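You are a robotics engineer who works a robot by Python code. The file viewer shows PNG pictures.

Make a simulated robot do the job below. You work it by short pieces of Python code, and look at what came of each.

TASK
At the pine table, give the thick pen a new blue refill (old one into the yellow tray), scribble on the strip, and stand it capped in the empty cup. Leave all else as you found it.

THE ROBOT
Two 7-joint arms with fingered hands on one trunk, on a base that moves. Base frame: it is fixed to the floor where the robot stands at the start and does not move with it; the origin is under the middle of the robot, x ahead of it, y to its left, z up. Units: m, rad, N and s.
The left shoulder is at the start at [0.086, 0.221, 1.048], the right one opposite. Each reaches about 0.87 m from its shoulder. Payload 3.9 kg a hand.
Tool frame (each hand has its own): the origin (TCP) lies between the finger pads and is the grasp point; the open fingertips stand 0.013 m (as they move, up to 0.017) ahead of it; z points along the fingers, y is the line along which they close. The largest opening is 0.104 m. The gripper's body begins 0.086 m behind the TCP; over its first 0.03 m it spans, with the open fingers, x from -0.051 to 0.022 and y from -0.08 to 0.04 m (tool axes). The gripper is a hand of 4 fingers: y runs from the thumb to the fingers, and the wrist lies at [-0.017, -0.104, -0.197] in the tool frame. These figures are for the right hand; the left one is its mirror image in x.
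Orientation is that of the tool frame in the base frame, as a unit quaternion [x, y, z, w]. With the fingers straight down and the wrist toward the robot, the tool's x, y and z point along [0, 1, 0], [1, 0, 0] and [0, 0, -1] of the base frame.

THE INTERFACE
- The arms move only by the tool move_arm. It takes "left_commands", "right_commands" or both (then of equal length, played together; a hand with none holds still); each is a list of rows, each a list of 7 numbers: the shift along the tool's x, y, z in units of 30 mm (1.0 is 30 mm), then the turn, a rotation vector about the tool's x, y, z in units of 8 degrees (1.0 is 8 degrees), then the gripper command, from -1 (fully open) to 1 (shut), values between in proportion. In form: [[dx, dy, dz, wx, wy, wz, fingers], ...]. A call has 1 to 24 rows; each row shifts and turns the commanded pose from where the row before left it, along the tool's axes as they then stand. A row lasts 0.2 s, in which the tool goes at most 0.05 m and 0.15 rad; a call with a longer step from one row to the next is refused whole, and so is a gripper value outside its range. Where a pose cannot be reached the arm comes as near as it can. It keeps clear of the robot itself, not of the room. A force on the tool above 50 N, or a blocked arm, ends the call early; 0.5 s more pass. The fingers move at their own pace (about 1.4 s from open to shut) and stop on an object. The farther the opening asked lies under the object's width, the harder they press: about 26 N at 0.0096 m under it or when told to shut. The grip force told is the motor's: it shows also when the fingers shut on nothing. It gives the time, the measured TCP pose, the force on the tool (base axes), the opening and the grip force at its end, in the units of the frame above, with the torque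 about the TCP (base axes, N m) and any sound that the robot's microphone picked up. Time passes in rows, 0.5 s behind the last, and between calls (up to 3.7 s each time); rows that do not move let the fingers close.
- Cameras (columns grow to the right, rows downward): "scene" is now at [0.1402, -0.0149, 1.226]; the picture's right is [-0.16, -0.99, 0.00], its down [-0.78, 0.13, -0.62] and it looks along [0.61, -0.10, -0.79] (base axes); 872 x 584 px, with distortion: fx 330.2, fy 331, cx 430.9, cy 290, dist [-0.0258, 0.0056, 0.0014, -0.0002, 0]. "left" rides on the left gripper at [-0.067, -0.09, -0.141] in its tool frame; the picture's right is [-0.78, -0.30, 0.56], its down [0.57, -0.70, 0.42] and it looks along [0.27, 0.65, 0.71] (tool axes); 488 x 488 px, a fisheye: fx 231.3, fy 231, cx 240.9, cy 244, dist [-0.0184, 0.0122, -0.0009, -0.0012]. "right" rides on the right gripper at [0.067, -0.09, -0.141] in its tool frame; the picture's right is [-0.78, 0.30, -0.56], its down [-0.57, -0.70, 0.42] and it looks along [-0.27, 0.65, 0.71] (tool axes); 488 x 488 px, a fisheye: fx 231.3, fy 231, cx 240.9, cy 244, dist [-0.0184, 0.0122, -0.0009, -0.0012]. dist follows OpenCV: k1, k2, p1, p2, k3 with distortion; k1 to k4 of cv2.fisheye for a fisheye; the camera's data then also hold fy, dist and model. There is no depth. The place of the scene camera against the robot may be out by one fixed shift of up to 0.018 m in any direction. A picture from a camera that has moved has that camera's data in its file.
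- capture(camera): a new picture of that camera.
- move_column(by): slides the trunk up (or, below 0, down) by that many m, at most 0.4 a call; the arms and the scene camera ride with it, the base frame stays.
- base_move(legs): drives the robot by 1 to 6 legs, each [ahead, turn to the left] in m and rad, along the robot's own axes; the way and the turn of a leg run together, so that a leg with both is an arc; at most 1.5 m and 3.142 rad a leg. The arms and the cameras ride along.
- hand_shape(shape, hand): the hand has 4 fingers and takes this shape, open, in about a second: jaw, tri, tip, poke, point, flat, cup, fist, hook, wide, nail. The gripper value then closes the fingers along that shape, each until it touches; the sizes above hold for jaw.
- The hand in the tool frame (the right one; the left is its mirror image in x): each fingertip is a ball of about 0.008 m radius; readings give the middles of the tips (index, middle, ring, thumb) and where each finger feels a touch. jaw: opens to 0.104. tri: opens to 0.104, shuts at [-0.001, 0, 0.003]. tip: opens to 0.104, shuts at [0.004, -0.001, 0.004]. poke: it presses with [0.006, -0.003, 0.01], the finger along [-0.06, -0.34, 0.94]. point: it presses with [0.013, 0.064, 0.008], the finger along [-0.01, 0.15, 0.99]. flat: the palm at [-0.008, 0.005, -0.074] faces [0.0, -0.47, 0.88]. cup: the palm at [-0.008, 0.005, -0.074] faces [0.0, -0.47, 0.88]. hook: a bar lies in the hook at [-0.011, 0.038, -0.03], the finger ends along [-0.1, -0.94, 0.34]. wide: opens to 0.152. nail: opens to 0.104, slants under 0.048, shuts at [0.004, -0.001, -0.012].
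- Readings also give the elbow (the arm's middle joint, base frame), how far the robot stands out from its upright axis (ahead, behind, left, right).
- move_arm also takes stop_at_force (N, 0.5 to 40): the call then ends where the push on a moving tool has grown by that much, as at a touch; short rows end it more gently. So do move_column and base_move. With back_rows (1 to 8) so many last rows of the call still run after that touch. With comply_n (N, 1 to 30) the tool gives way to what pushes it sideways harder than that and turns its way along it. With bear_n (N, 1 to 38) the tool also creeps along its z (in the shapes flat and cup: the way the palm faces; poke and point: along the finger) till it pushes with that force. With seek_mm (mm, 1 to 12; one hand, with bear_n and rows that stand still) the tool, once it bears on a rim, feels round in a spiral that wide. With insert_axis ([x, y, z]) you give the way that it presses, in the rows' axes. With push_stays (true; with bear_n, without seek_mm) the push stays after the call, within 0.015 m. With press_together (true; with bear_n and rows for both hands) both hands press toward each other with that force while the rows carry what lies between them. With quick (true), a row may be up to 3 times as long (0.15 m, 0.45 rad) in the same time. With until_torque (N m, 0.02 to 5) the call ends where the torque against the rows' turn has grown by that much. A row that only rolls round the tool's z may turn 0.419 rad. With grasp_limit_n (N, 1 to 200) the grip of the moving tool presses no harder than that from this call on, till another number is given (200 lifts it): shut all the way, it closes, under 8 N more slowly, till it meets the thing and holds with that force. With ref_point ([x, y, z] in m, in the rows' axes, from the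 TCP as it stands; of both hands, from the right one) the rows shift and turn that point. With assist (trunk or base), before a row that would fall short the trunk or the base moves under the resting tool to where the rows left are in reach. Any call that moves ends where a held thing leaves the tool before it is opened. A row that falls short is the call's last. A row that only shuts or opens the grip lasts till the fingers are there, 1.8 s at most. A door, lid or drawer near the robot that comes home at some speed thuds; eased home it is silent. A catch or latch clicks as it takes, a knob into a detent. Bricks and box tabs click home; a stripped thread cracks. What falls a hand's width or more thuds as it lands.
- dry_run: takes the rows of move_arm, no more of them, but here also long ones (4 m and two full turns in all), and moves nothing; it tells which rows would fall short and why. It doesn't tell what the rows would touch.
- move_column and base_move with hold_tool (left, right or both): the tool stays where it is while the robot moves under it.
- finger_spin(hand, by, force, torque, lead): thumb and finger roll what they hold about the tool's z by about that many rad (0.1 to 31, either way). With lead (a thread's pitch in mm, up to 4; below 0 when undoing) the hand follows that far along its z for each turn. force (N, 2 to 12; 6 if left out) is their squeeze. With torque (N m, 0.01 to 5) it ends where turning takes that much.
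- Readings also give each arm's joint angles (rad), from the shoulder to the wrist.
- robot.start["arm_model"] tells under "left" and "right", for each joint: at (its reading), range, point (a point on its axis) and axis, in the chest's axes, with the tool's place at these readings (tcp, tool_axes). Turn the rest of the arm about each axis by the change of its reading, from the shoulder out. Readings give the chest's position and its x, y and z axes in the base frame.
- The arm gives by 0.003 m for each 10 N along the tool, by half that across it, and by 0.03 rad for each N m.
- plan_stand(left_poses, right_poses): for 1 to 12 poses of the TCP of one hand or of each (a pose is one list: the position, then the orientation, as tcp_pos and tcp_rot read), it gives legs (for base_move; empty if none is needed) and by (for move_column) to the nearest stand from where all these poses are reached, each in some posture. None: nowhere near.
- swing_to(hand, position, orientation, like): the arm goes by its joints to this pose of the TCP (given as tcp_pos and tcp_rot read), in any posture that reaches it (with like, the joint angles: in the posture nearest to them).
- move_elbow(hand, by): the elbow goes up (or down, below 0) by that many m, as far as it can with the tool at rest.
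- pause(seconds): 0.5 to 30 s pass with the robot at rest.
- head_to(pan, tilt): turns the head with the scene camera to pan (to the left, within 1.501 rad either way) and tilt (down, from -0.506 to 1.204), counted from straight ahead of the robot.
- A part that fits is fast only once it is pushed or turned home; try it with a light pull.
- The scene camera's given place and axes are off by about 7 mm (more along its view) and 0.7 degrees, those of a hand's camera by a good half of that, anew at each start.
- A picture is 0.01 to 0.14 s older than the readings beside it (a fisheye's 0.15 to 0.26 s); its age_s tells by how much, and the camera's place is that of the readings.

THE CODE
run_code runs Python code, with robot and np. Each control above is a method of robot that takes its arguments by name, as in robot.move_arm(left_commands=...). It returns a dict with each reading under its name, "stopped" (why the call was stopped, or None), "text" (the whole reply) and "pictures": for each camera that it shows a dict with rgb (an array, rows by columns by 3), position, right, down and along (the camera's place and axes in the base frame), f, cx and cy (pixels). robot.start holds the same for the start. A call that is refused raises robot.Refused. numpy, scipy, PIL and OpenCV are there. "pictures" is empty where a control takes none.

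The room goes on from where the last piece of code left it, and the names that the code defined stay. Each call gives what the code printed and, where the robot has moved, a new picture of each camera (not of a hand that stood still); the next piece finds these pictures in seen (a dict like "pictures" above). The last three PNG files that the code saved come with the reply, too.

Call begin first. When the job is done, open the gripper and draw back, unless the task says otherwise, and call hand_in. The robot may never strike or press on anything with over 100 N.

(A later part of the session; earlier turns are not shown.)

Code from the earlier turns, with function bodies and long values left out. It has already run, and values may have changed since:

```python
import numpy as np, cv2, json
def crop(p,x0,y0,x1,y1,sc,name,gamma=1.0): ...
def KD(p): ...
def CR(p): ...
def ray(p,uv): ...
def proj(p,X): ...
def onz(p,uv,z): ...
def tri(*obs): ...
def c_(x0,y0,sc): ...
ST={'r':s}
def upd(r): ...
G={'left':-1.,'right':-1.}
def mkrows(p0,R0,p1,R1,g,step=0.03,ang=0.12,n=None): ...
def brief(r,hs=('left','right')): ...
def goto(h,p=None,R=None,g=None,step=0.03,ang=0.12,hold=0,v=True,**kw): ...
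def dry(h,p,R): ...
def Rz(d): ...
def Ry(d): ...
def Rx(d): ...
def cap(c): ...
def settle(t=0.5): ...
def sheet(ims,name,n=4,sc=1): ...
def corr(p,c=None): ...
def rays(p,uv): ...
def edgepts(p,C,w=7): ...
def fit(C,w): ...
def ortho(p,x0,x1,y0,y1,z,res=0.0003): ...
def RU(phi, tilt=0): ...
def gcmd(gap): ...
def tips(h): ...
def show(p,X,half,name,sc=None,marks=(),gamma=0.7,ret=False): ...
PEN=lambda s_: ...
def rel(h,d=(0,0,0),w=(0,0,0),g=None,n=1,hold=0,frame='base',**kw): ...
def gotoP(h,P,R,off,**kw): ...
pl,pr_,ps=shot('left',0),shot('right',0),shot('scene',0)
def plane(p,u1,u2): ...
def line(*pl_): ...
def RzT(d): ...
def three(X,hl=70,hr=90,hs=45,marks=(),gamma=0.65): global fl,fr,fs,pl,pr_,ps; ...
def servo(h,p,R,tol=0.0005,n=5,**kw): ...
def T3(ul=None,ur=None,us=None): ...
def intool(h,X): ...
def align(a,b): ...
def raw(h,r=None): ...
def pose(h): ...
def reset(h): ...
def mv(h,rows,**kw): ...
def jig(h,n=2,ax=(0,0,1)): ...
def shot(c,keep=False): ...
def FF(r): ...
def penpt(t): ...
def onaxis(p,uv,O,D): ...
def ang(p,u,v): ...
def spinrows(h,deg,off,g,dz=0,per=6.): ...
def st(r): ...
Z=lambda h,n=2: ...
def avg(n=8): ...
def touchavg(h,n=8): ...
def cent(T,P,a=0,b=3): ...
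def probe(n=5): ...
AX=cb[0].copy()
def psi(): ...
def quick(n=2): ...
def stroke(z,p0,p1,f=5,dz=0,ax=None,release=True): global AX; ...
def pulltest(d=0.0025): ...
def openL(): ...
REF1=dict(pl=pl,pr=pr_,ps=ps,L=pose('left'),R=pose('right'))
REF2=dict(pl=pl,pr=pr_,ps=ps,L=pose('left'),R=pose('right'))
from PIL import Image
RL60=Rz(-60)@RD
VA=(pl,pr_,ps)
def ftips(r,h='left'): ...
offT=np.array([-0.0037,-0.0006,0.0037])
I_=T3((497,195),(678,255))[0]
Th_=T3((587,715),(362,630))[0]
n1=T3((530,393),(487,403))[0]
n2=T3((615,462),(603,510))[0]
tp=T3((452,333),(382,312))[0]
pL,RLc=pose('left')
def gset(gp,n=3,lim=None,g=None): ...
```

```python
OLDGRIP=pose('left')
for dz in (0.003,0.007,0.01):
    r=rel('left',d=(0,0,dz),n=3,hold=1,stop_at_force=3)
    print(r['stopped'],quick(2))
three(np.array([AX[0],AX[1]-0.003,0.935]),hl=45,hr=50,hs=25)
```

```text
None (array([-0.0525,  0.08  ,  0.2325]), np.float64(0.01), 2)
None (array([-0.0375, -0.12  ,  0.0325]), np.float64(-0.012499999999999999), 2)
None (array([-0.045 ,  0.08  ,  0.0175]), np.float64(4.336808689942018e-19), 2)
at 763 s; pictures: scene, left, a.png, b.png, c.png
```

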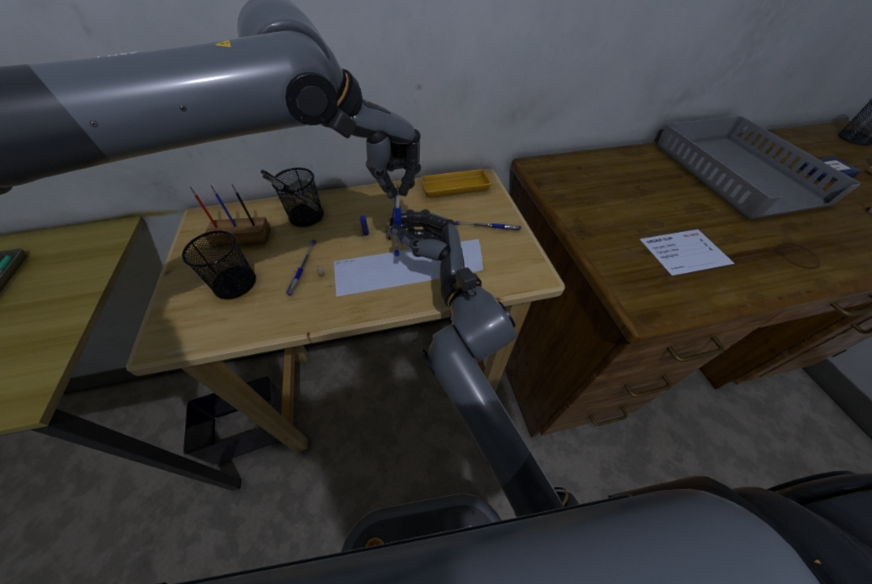

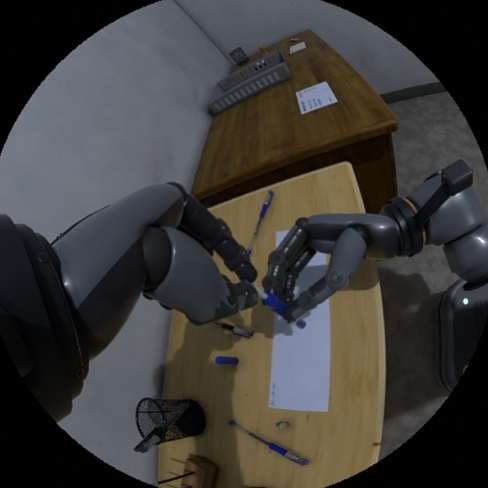

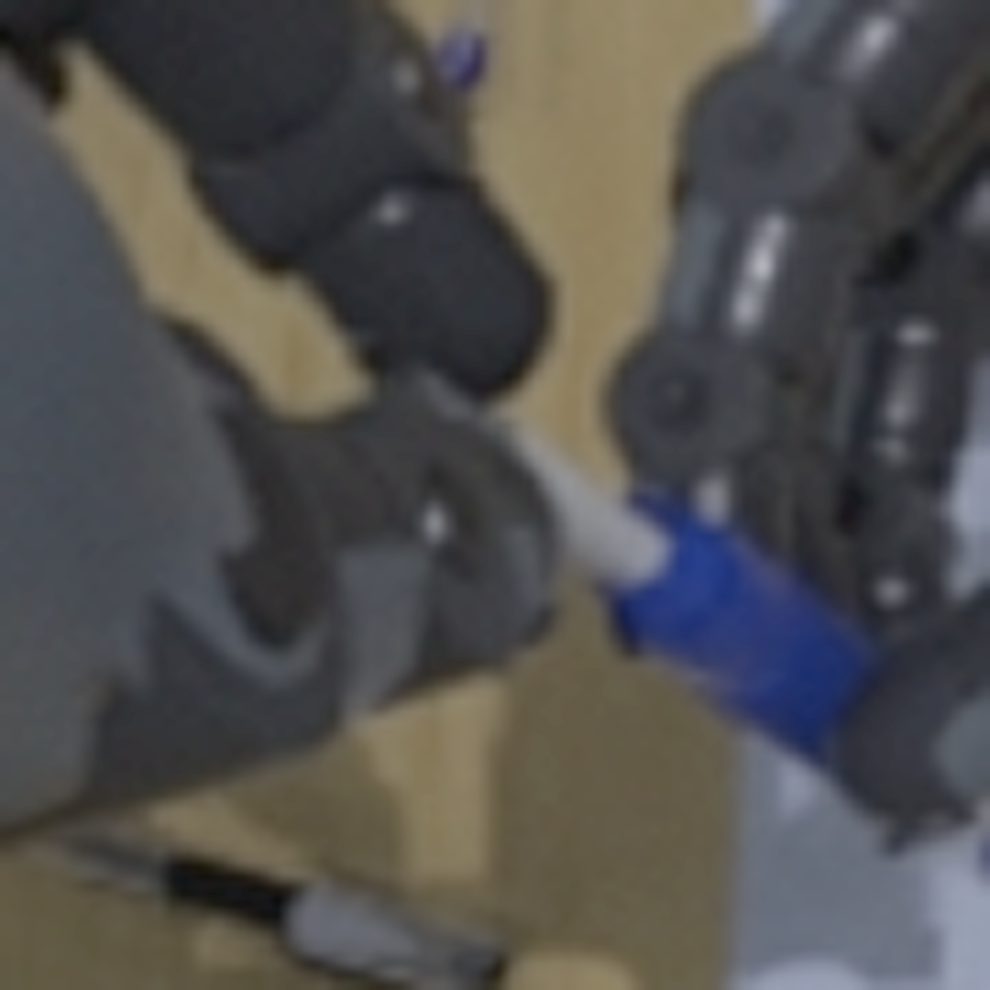

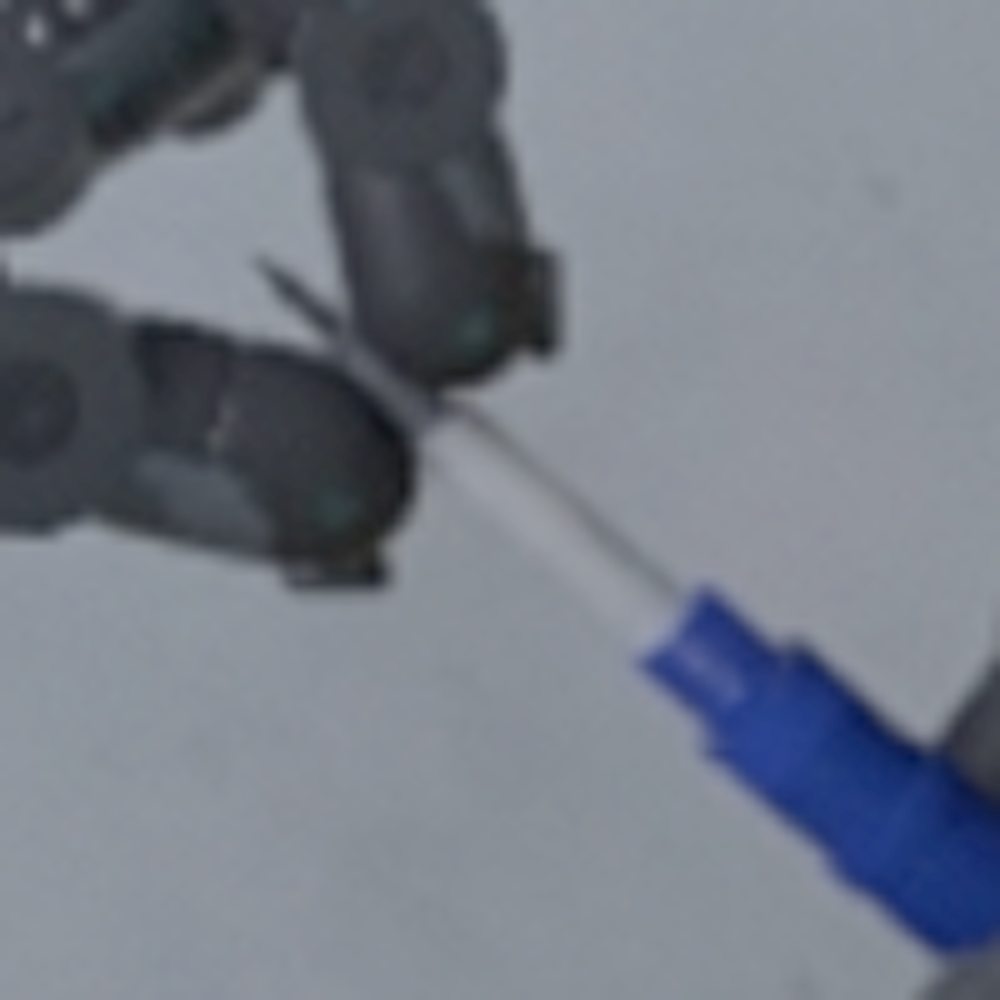

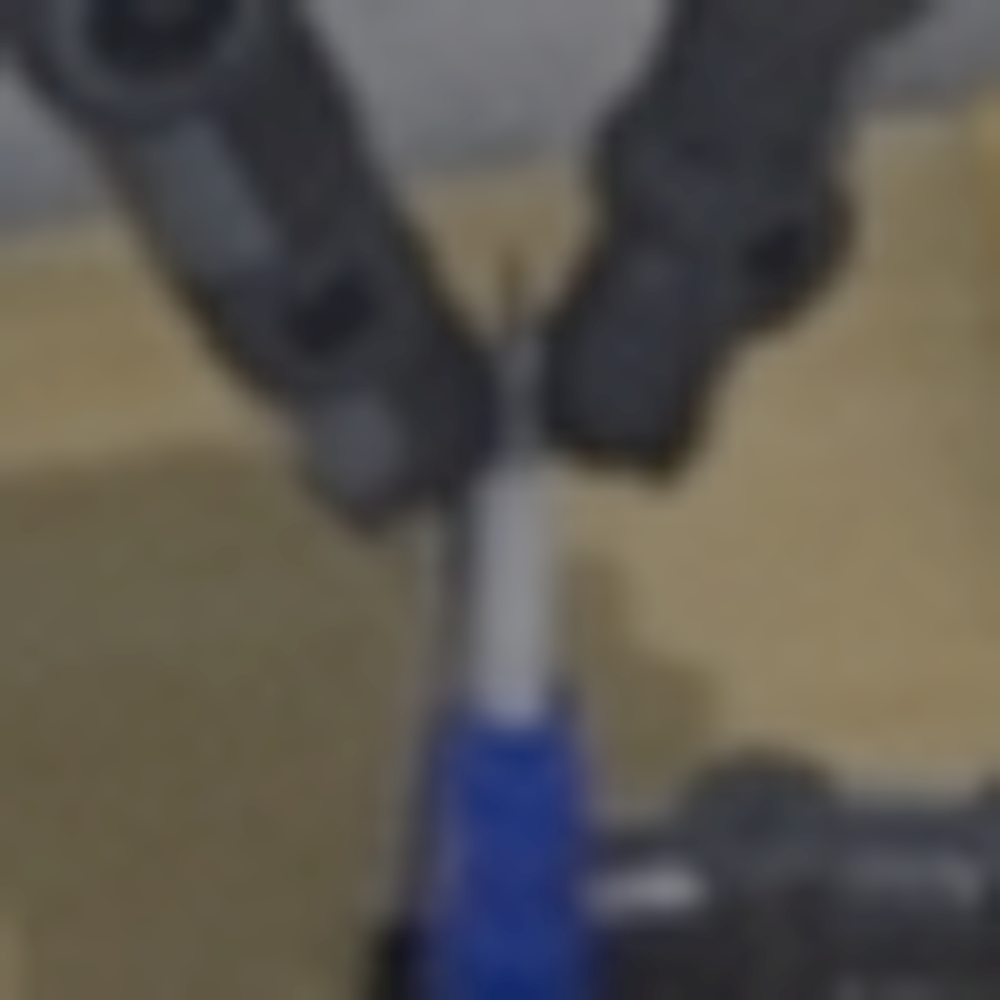

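```python
for dz in (0.03,0.03,0.012):
    r=rel('left',d=(0,0,dz),n=6,hold=1,stop_at_force=3)
    print(r['stopped'],quick(2),pose('left')[0]-OLDGRIP[0])
three(np.array([AX[0],AX[1]-0.003,0.96]),hl=50,hr=100,hs=50)
REF6=dict(pl=pl,pr=pr_,ps=ps,L=pose('left'))
```

```text
None (array([-0.415 , -0.435 , -0.2025]), np.float64(-0.015), 2) [-0.0001 -0.0003  0.0498]
None (array([-0.2025, -0.335 , -0.5425]), np.float64(-0.0075), 2) [-0.     -0.0005  0.0799]
None (array([ 0.0125, -0.065 , -0.0675]), np.float64(-0.0025), 2) [ 0.0001 -0.0004  0.0917]
at 771 s; pictures: scene, left, a.png, b.png, c.png
```

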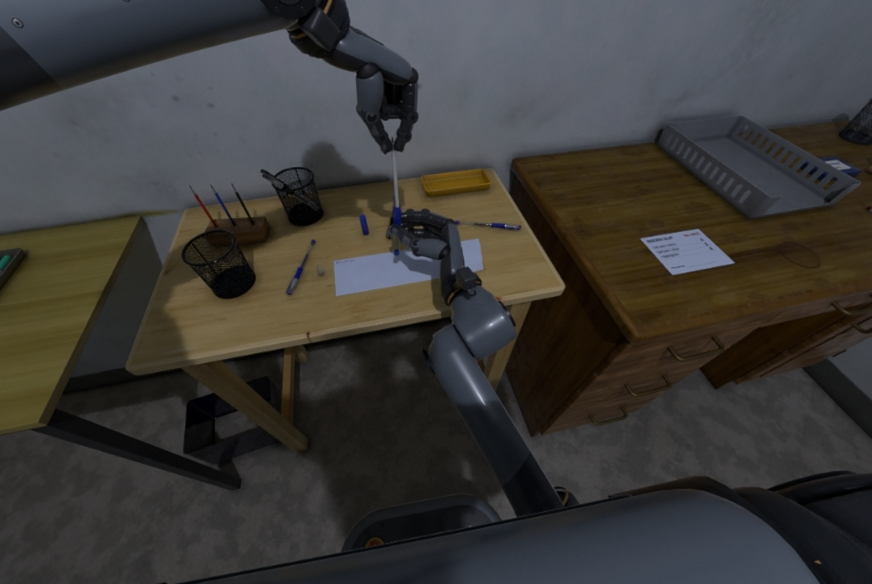

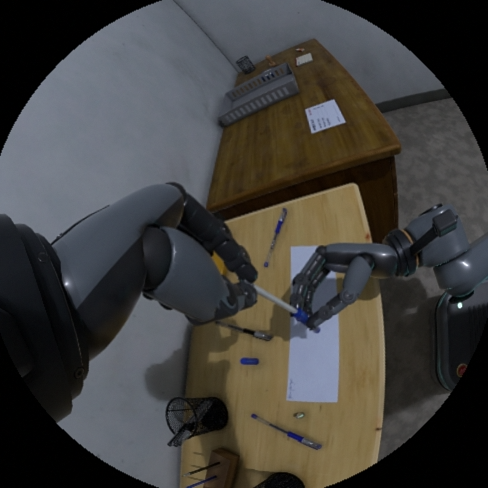

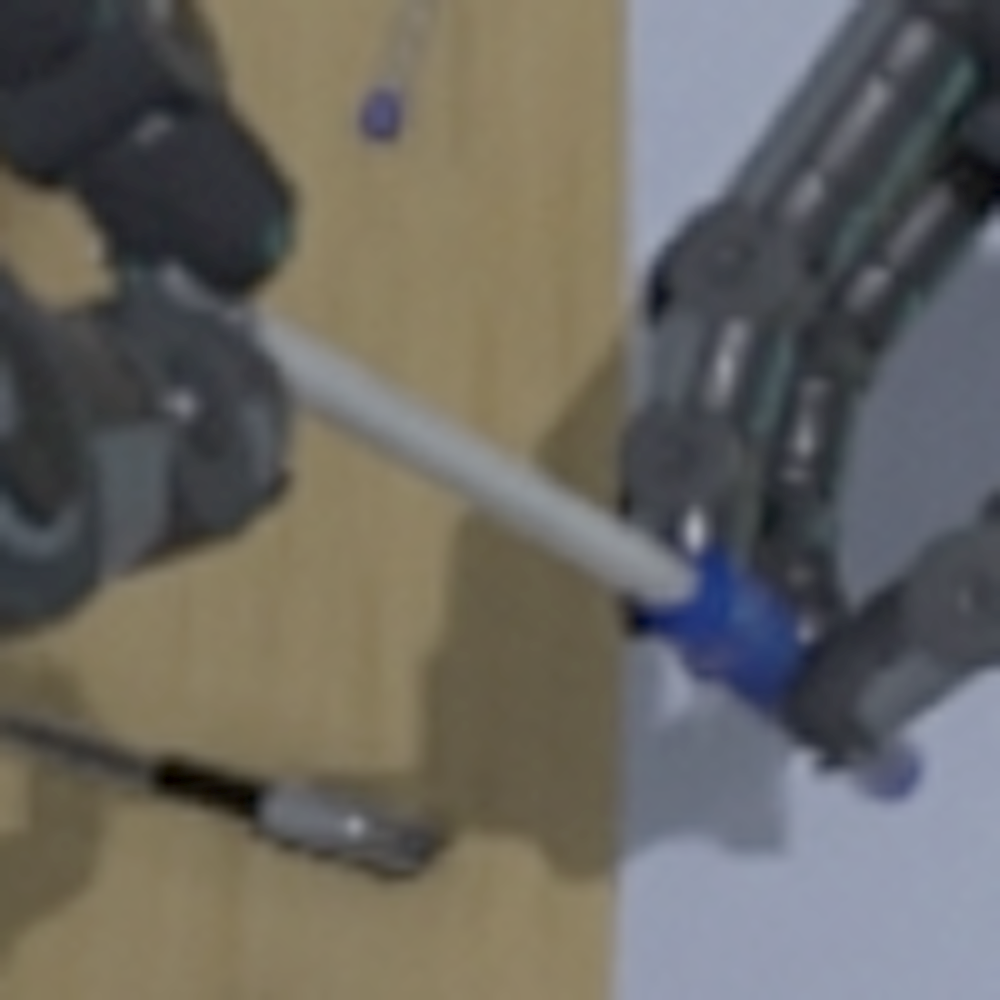

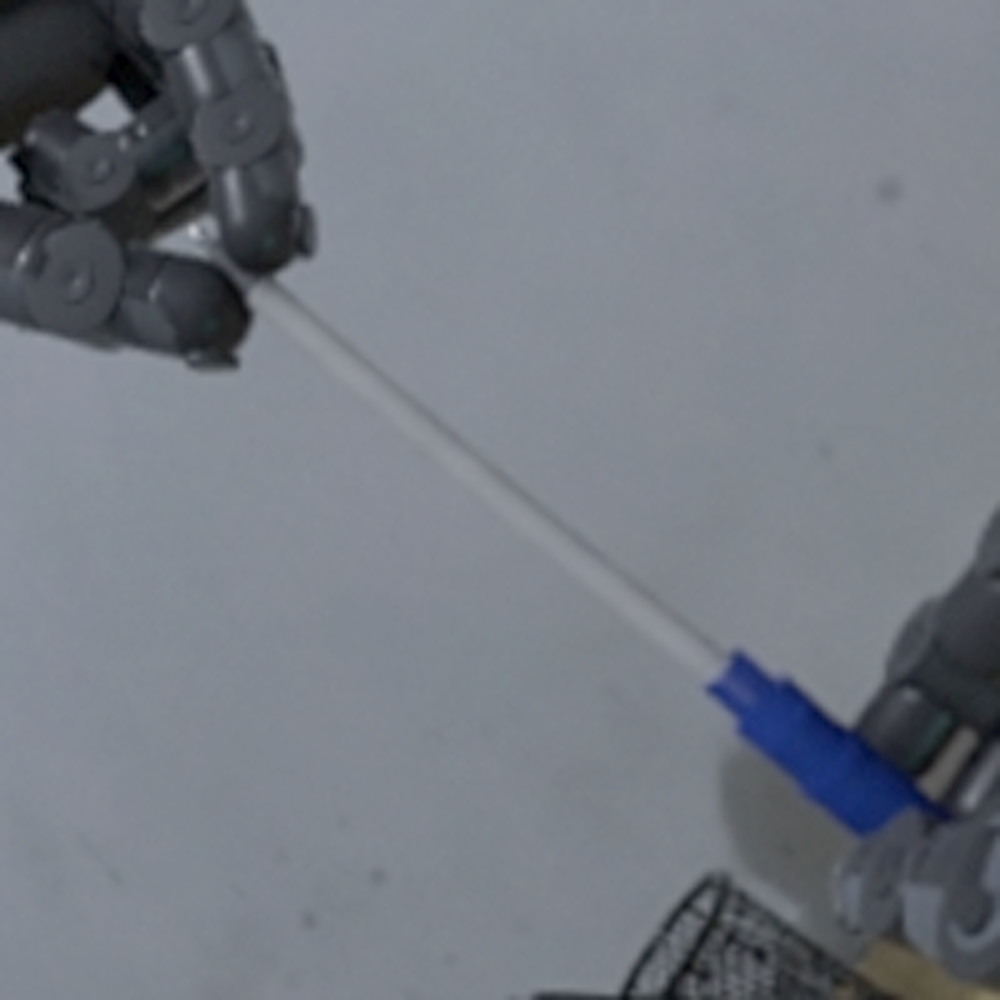

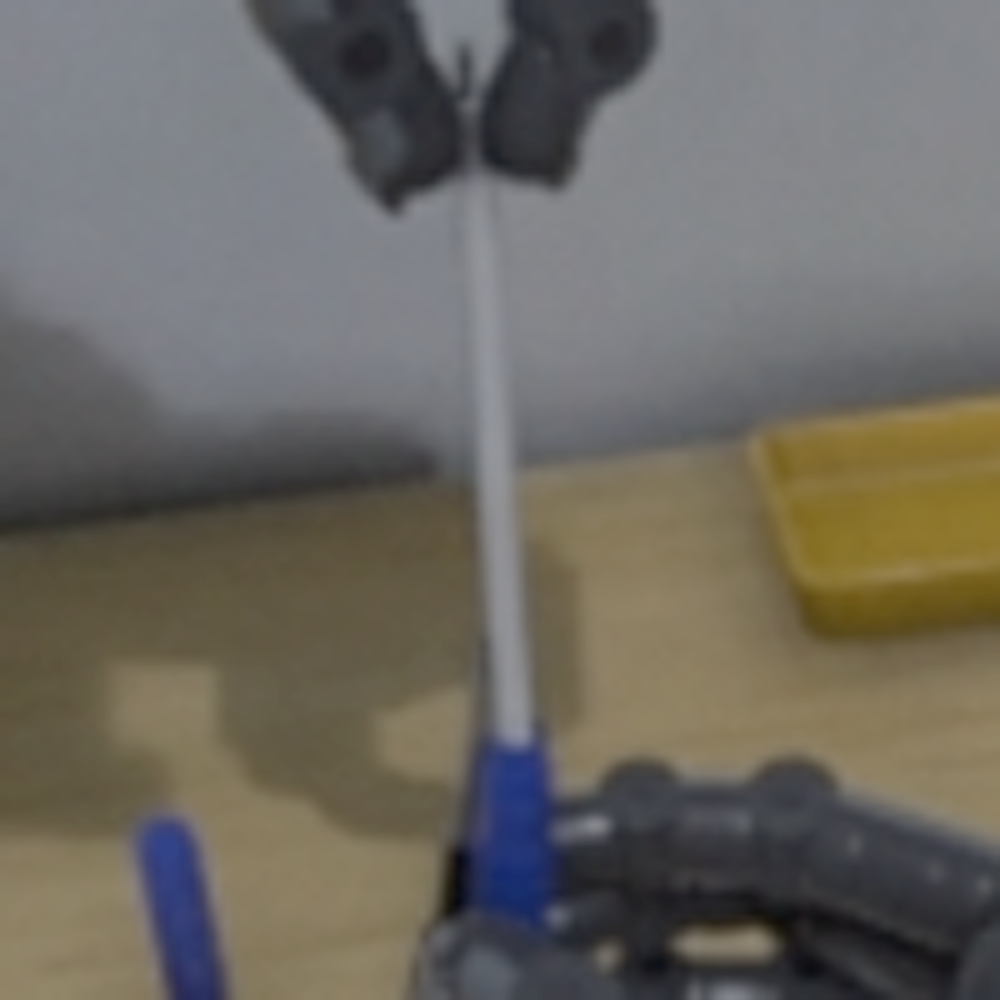

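```python
SEQ=[]
Xs=np.array([AX[0],AX[1]-0.003,0.925])
for k in range(6):
    r=rel('left',d=(0,0,0.004),n=2,hold=2)
    SEQ.append(dict(pl=shot('left'),pr=shot('right'),ps=shot('scene'),L=pose('left'),dz=pose('left')[0][2]-OLDGRIP[0][2]))
    print(round(SEQ[-1]['dz'],4),quick(1))
def cut(p,X,half,sc,gamma=0.7):
    u,v=proj(corr(p),X); u=int(round(u));v=int(round(v))
    im=p['rgb'][v-half:v+half,u-half:u+half]
    im=cv2.resize(im,None,fx=sc,fy=sc,interpolation=cv2.INTER_CUBIC)
    return (255*(im/255.)**gamma).astype(np.uint8)
Image.fromarray(np.vstack([np.hstack([cut(s['pr'],Xs,25,8) for s in SEQ[i:i+3]]) for i in (0,3)])).save('b.png')
Image.fromarray(np.vstack([np.hstack([cut(s['pl'],Xs,20,10) for s in SEQ[i:i+3]]) for i in (0,3)])).save('a.png')
```

```text
0.0957 (array([ 0.01 , -0.38 , -0.235]), np.float64(0.01), 2)
0.0996 (array([ 0.145, -0.19 , -0.05 ]), np.float64(-0.01), 2)
0.1037 (array([-0.13, -0.29,  0.19]), np.float64(-0.01), 2)
0.1079 (array([-0.02 , -0.365, -0.165]), np.float64(0.034999999999999996), 2)
0.1117 (array([0.015, 0.01 , 0.115]), np.float64(-0.01), 2)
0.1158 (array([ 0.025, -0.235,  0.025]), np.float64(-0.015), 2)
at 779 s; pictures: scene, left, b.png, a.png
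```

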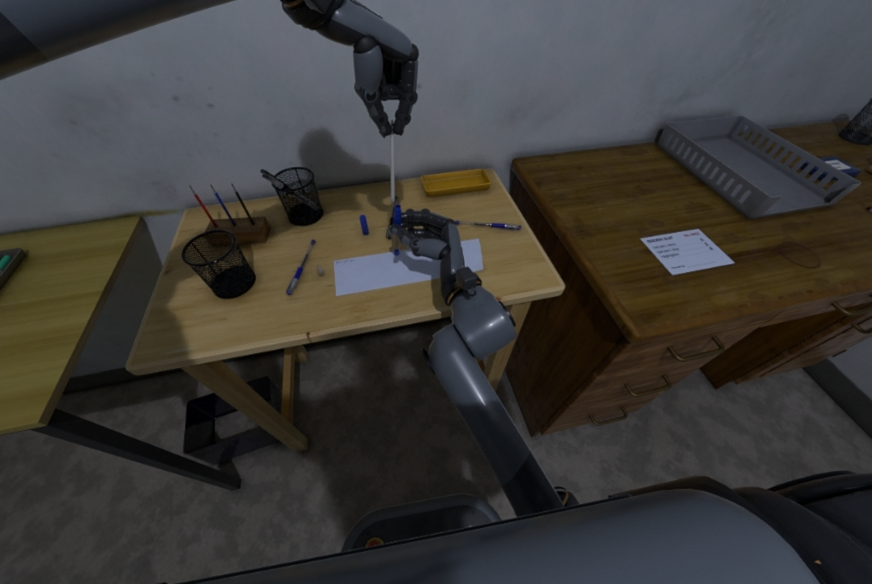

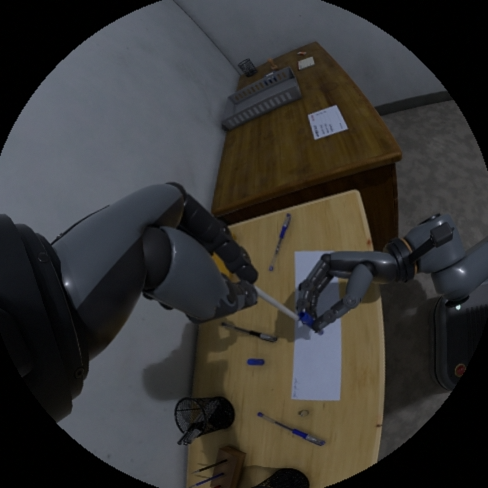

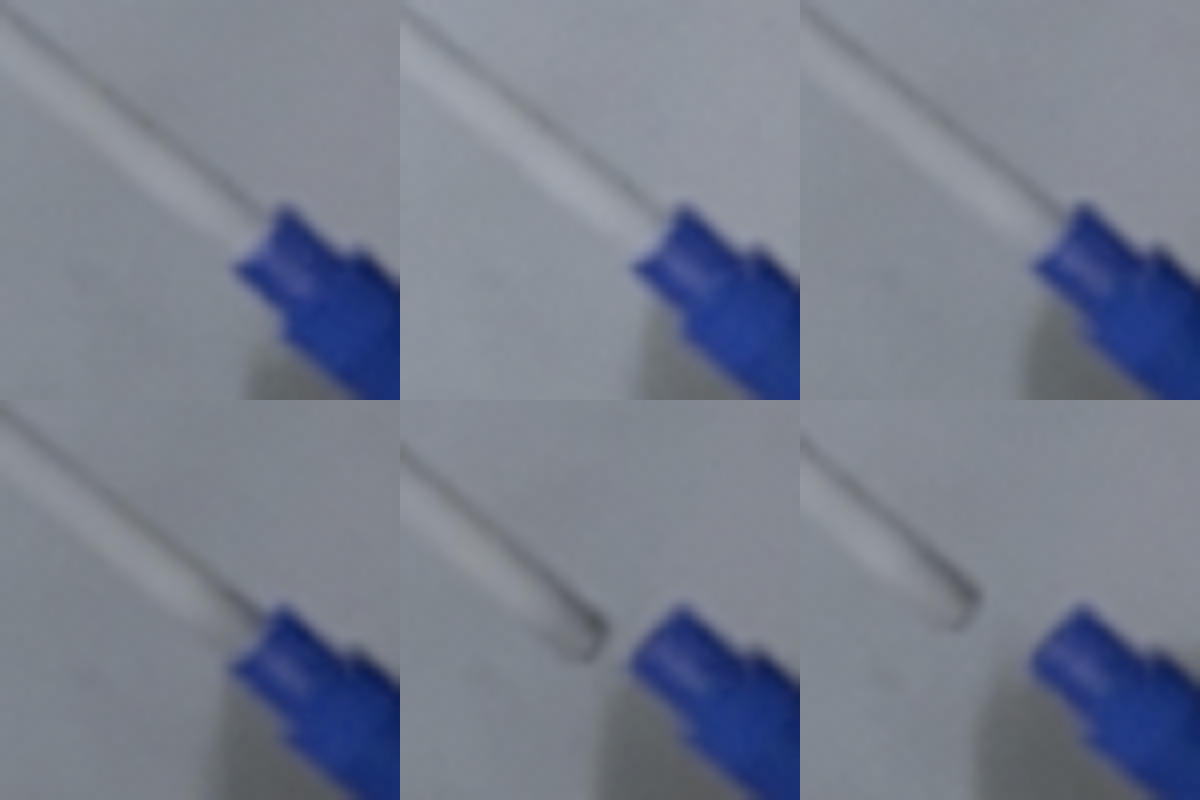

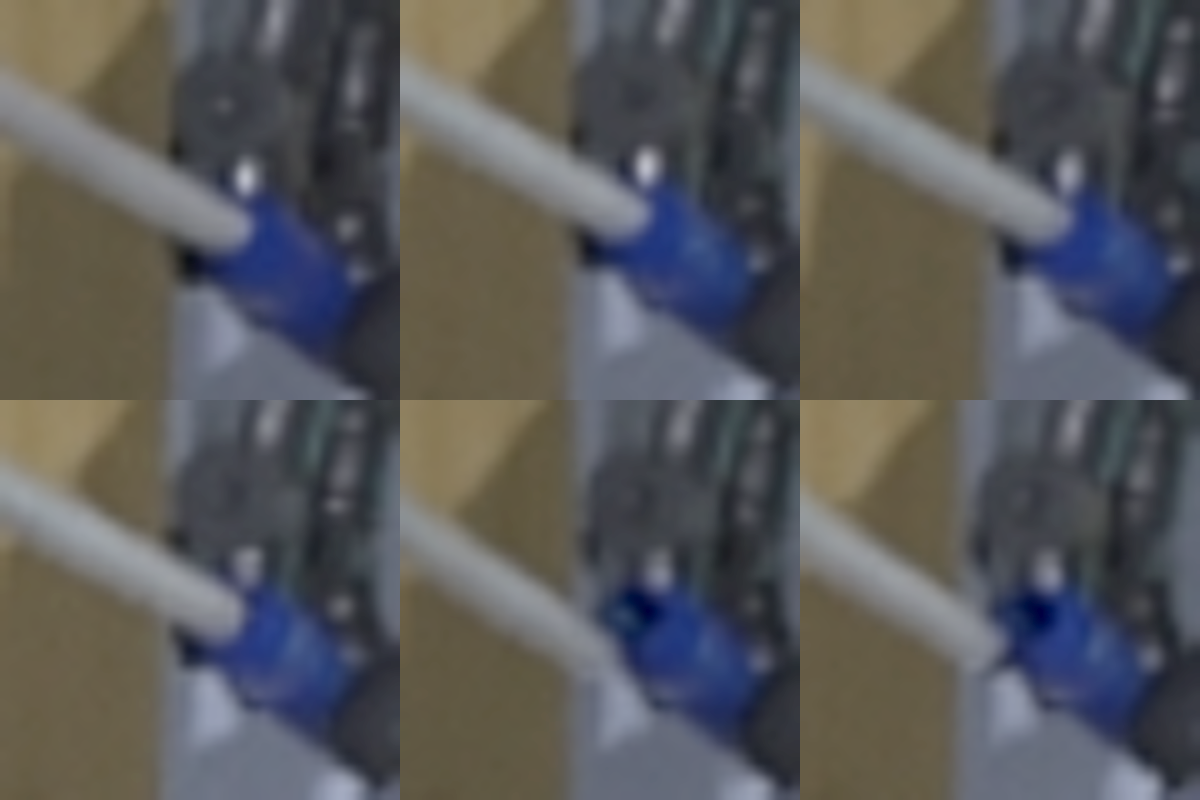

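```python
rel('left',d=(0,0,0.02),n=3,hold=1)
Xt=np.array([0.84,-0.21,0.76])
f1=show(REF1['pl'],Xt,55,'a.png'); f2=show(REF2['pl'],Xt,55,'b.png'); f3=show(REF1['ps'],Xt,50,'c.png')
f2b=show(VA[0],Xt,40,'b.png')
am=robot.start['arm_model']['left']
print(am)
print({k:ST['r'][k] for k in ['stands out','robot x, y, heading','chest position','trunk travel left (down, up)','left_joint angles','left_elbow','right_elbow']})
```

```text
{'at': [0.85521, 0.48119, -0.47892, 1.94866, 0.48293, -1.88338, 0.83514], 'range': [[-1.15192, 2.96706], [-0.40143, 2.56563], [-2.56563, 2.56563], [0.03491, 2.51327], [-2.86234, 2.86234], [-2.00713, 2.00713], [-3.00197, 3.00197]], 'point': [[0.0698, 0.1536, 0.0001], [0.0853, 0.221, 0.0068], [0.1497, 0.2525, -0.042], [0.3192, 0.3076, -0.1425], [0.3824, 0.234, -0.0844], [0.4942, 0.1118, 0.089], [0.5273, 0.1119, 0.0451]], 'axis': [[0.0, -0.9554, -0.2955], [0.656, -0.223, 0.7211], [-0.7424, -0.3629, 0.5632], [-0.1816, -0.7002, -0.6905], [-0.3254, 0.7054, -0.6297], [-0.5917, -0.6714, -0.4462], [-0.6017, -0.0006, 0.7987]], 'slides': [False, False, False, False, False, False, False], 'tcp': [0.5986, 0.0951, -0.1076], 'tool_axes': [[-0.0007, 1.0, 0.0002], [1.0, 0.0007, -0.0001], [-0.0001, 0.0002, -1.0]]}
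{'stands out': [0.622, 0.235, 0.408, 0.284], 'robot x, y, heading': [-0.002, -0.0023, -0.002], 'chest position': [0.0004, 0.0001, 1.0435], 'trunk travel left (down, up)': [-0.495, 0.445], 'left_joint angles': [1.819, 0.967, -1.21, 1.724, 1.883, -1.124, 0.169], 'left_elbow': [0.3222, 0.3423, 1.1816], 'right_elbow': [0.0409, -0.2087, 0.7567]}
at 780 s; pictures: scene, left, a.png, c.png, b.png
```

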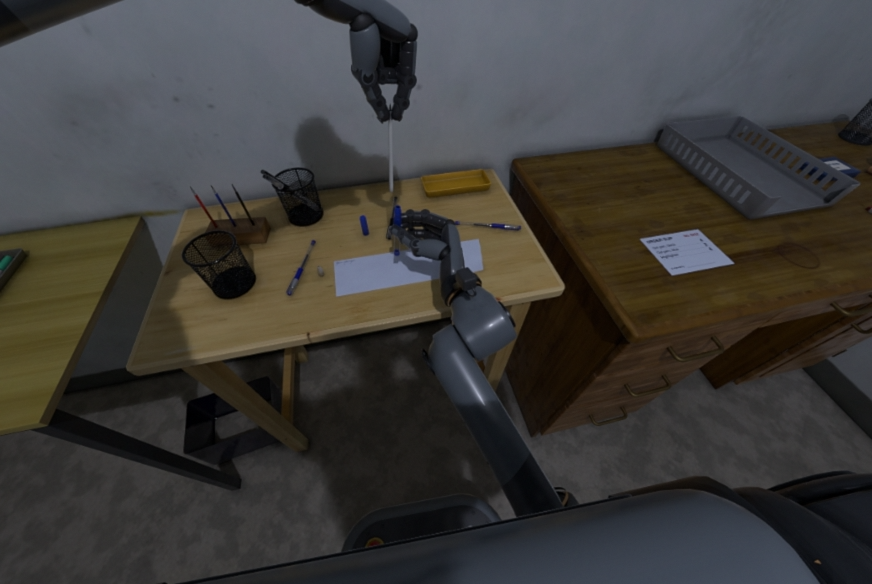

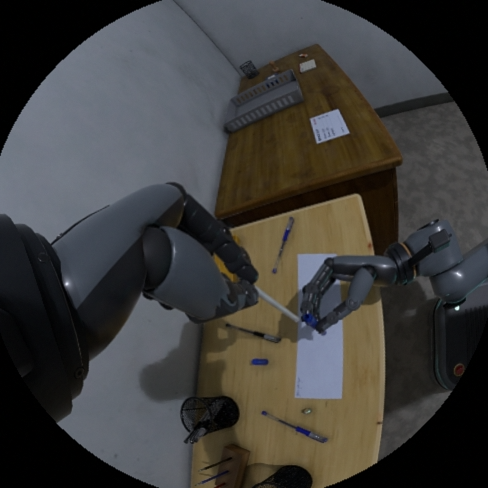

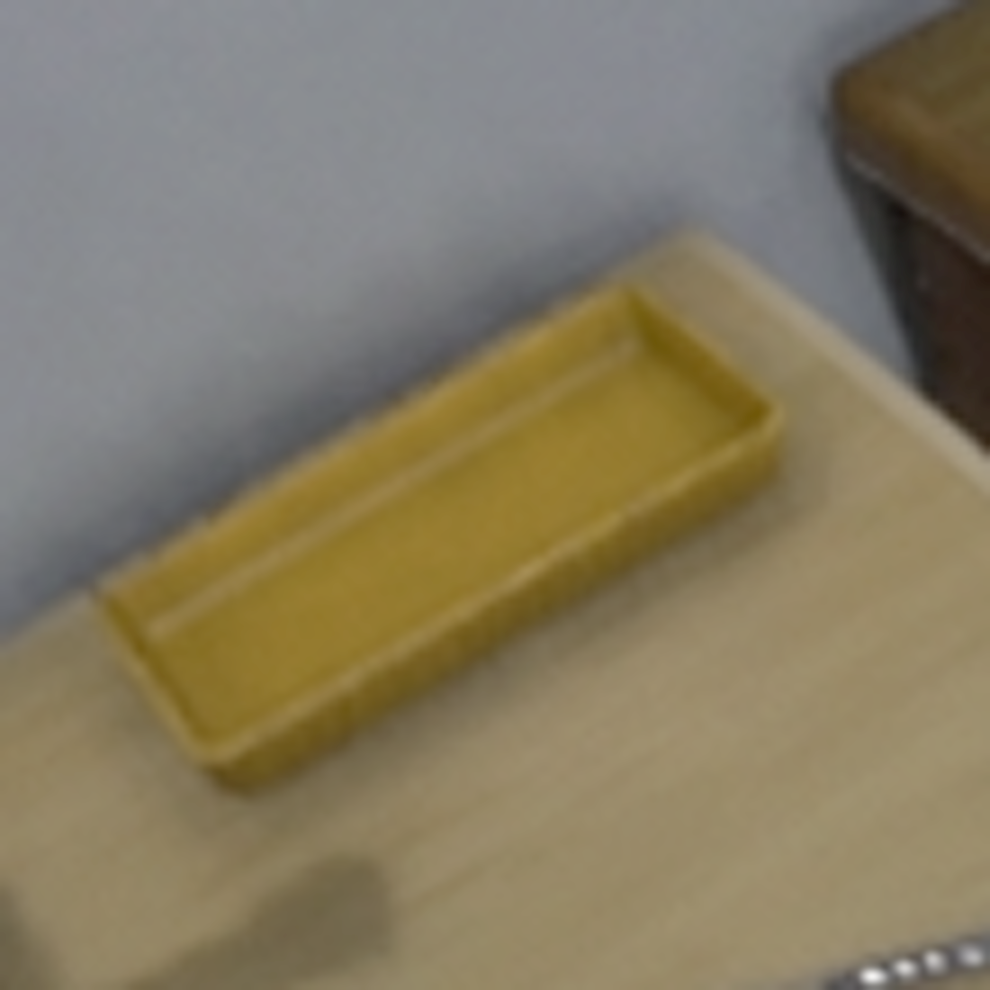

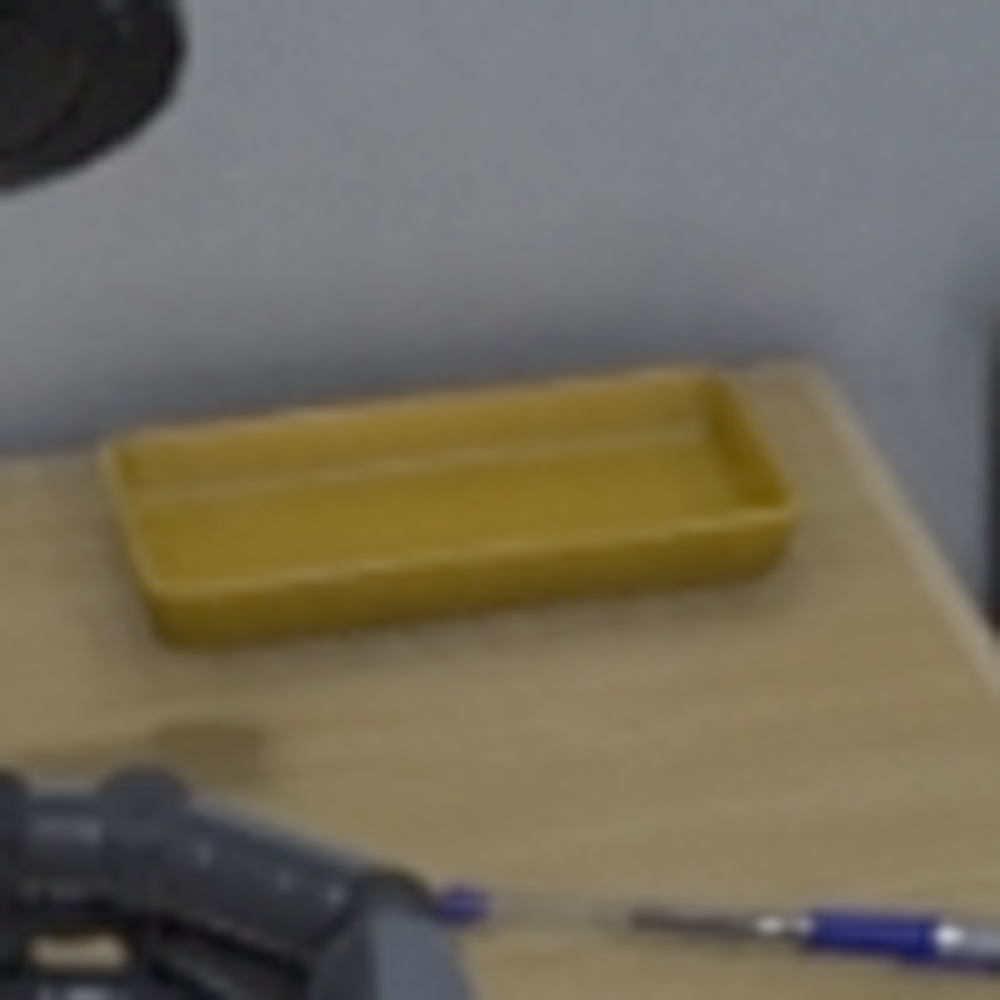

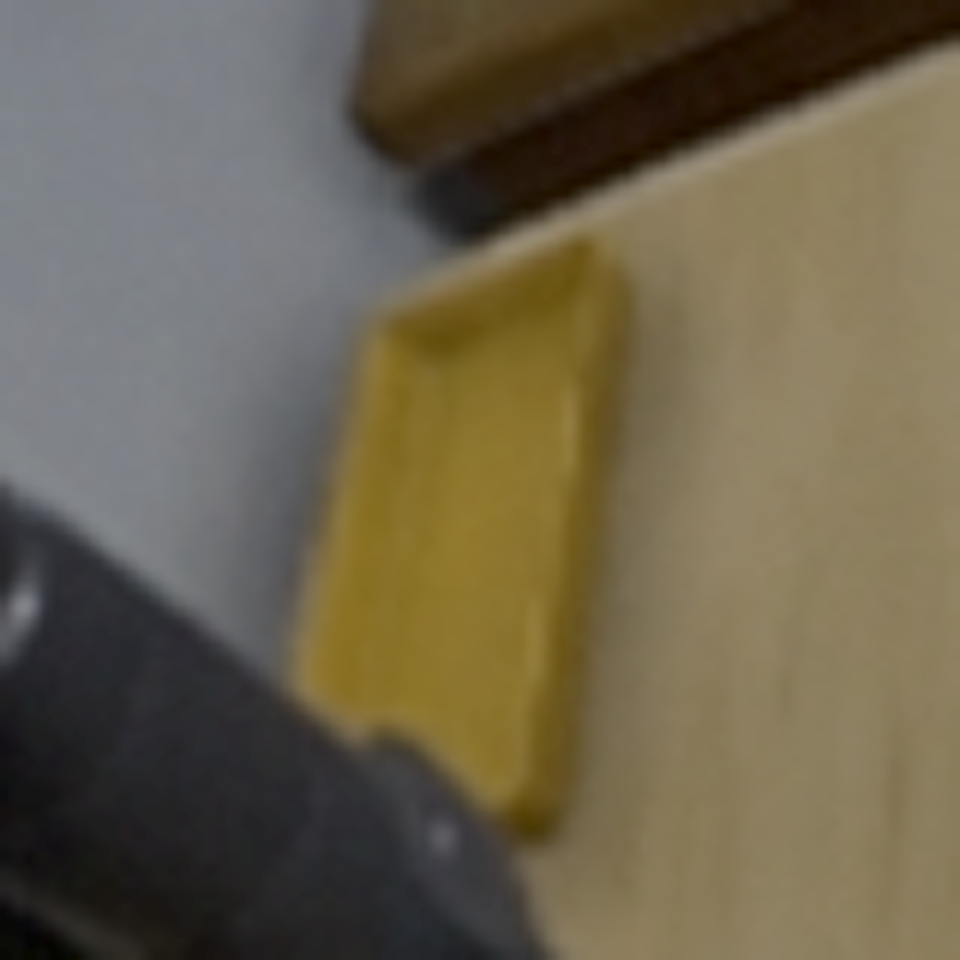

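```python
p1=corr(REF1['pl']);p2=corr(VA[0]);p3=corr(REF1['ps'])
TR={}
for nm,(a,b,c) in dict(backL=((97,592),(298,688),(105,442)),backR=((628,283),(378,318),(724,370)),frontR=((780,410),(602,228),(796,510)),frontL=((208,760),(525,812),(157,596))).items():
    TR[nm]=tri((p1,f1(*a)),(p2,f2b(*b)),(p3,f3(*c))); print(nm,TR[nm], tri((p1,f1(*a)),(p2,f2b(*b)))[0])
print('table back right',onz(p1,f1(695,228),0.745),onz(p3,f3(815,365),0.745),'back edge',onz(p1,f1(0,645),0.745))
print('front bottom',onz(p1,f1(240,795),0.745),onz(p1,f1(778,465),0.745))
def Rfrom(z,yhint):
    z=np.array(z,float);z/=np.linalg.norm(z);y=np.array(yhint,float);y-=z*(y@z);y/=np.linalg.norm(y);return np.column_stack([np.cross(y,z),y,z])
for tilt in (45,60):
  for yh in ((1,0,0),(1,-1,0),(0,-1,0)):
    t=np.radians(tilt);Rt=Rfrom((0,-np.sin(t),-np.cos(t)),yh)
    p=np.array([0.84,-0.25,0.75])-0.118*Rt[:,2]
    w=p+Rt@np.array([0.017,-0.104,-0.197])
    print(tilt,yh,p.round(3),'wrist',w.round(3),np.linalg.norm(w-np.array([0.086,0.221,1.048])).round(3))
pts=np.array(am['point']);print(np.linalg.norm(pts[3]-pts[1]),np.linalg.norm(pts[5]-pts[3]))
```

```text
backL (array([ 0.8224, -0.1107,  0.8094]), array([0.0029, 0.0069, 0.0095])) [ 0.8231 -0.113   0.814 ]
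backR (array([ 0.884 , -0.2788,  0.7648]), array([0.0024, 0.0017, 0.0014])) [ 0.8825 -0.277   0.7659]
frontR (array([ 0.8175, -0.2804,  0.7655]), array([0.0006, 0.0003, 0.0007])) [ 0.8176 -0.2805  0.765 ]
frontL (array([ 0.8118, -0.1159,  0.7608]), array([0.0006, 0.0015, 0.002 ])) [ 0.8122 -0.1158  0.7591]
table back right [ 0.9105 -0.3141  0.745 ] [ 0.9147 -0.317   0.745 ] back edge [ 0.8985 -0.0839  0.745 ]
front bottom [ 0.811  -0.1185  0.745 ] [ 0.8208 -0.2785  0.745 ]
45 (1, 0, 0) [ 0.84  -0.167  0.833] wrist [ 0.736 -0.015  0.961] 0.697
45 (1, -1, 0) [ 0.84  -0.167  0.833] wrist [0.765 0.025 0.92 ] 0.718
45 (0, -1, 0) [ 0.84  -0.167  0.833] wrist [0.857 0.046 0.899] 0.804
60 (1, 0, 0) [ 0.84  -0.148  0.809] wrist [0.736 0.031 0.893] 0.695
60 (1, -1, 0) [ 0.84  -0.148  0.809] wrist [0.755 0.054 0.854] 0.716
60 (0, -1, 0) [ 0.84  -0.148  0.809] wrist [0.857 0.075 0.817] 0.818
0.29068756423349107 0.3500784055036814
at 780 s; pictures: none, as the robot has not moved
```

```python
RHOME=pose('right'); RJ=list(ST['r']['right_joint angles']); LJ=list(ST['r']['left_joint angles'])
PRE=dict(pr=shot('right'),ps=shot('scene'))
goto('left',np.array([0.56,0.03,1.07]),RL60,step=0.02,v=False)
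r=upd(robot.base_move(legs=[[0.12,0]],hold_tool='right'))
reset('left');reset('right')
print(r['stopped'],r['robot x, y, heading'],r['chest position']);brief(r)
```

```text
None [0.1194, 0.0039, 0.004] [0.119, -0.0001, 1.0444]
left p [0.6794 0.0306 1.0688] q [0.966, 0.259, -0.001, 0.002] F [0.4, -0.2, 0.0] T [0.02, 0.01, 0.05] gap 0.0012 gf 3.7
right p [ 0.5571 -0.031   0.8814] q [0.6, 0.342, 0.654, -0.309] F [0.1, -0.4, -0.9] T [0.04, -0.01, 0.02] gap 0.0049 gf 26.1
  > left_touch: [[-0.0047, 0.0012, 0.0029], -, -, [-0.0032, -0.0017, 0.0029]]
  > right_touch: [[0.0082, 0.0068, 0.003], [-0.0109, 0.0057, 0.0044], [-0.0281, 0.002, 0.0043], [-0.0014, -0.0062, 0.0031]]
at 784 s; pictures: scene, left
```

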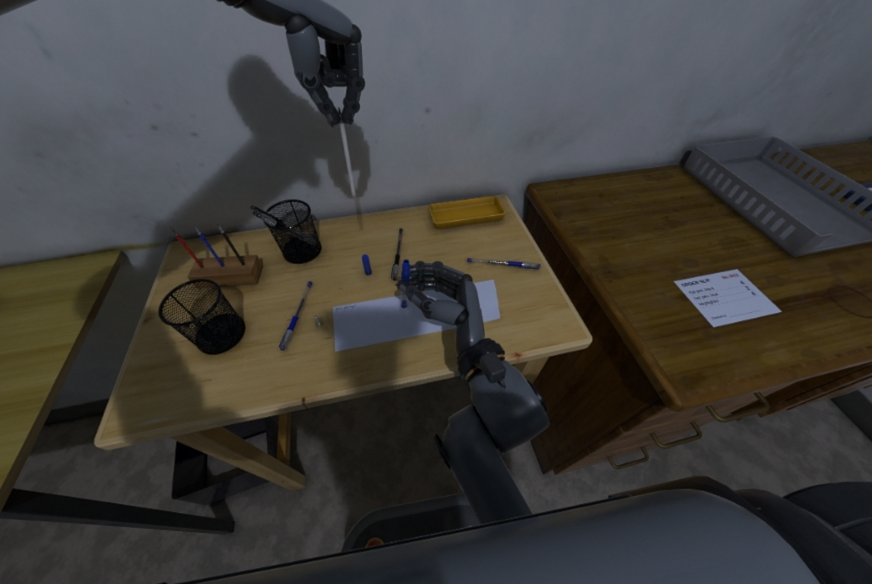

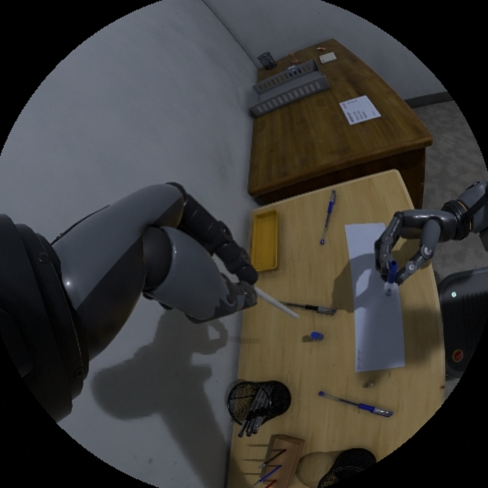

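```python
rim=[np.array(x) for x in [(0.811,-0.115,0.765),(0.8175,-0.280,0.765),(0.883,-0.278,0.765),(0.877,-0.112,0.765)]]
pL,RLc=pose('left')
tailT=np.array([-0.004,-0.003,0.118])
three(np.array([0.78,-0.1,0.86]),hl=70,hr=120,hs=90,marks=rim+[pL+RLc@tailT])
t=np.radians(55);Rt=Rfrom((0,-np.sin(t),-np.cos(t)),(1,0,0))
pT=np.array([0.849,-0.258,0.752])-Rt@tailT
print(pT,dry('left',pT+np.array([0,0,0.1]),Rt))
print(dry('left',pT,Rt))
```

```text
[ 0.852  -0.159   0.8164] every row is in reach
left fingertips at the last pose, as now bent (base frame): [[0.857, -0.166, 0.92], [0.848, -0.109, 0.939], [0.845, -0.092, 0.927], [0.843, -0.161, 0.914]]
every row is in reach
left fingertips at the last pose, as now bent (base frame): [[0.857, -0.166, 0.82], [0.848, -0.108, 0.839], [0.845, -0.092, 0.827], [0.843, -0.161, 0.814]]
at 784 s; pictures: scene, a.png, b.png, c.png
```

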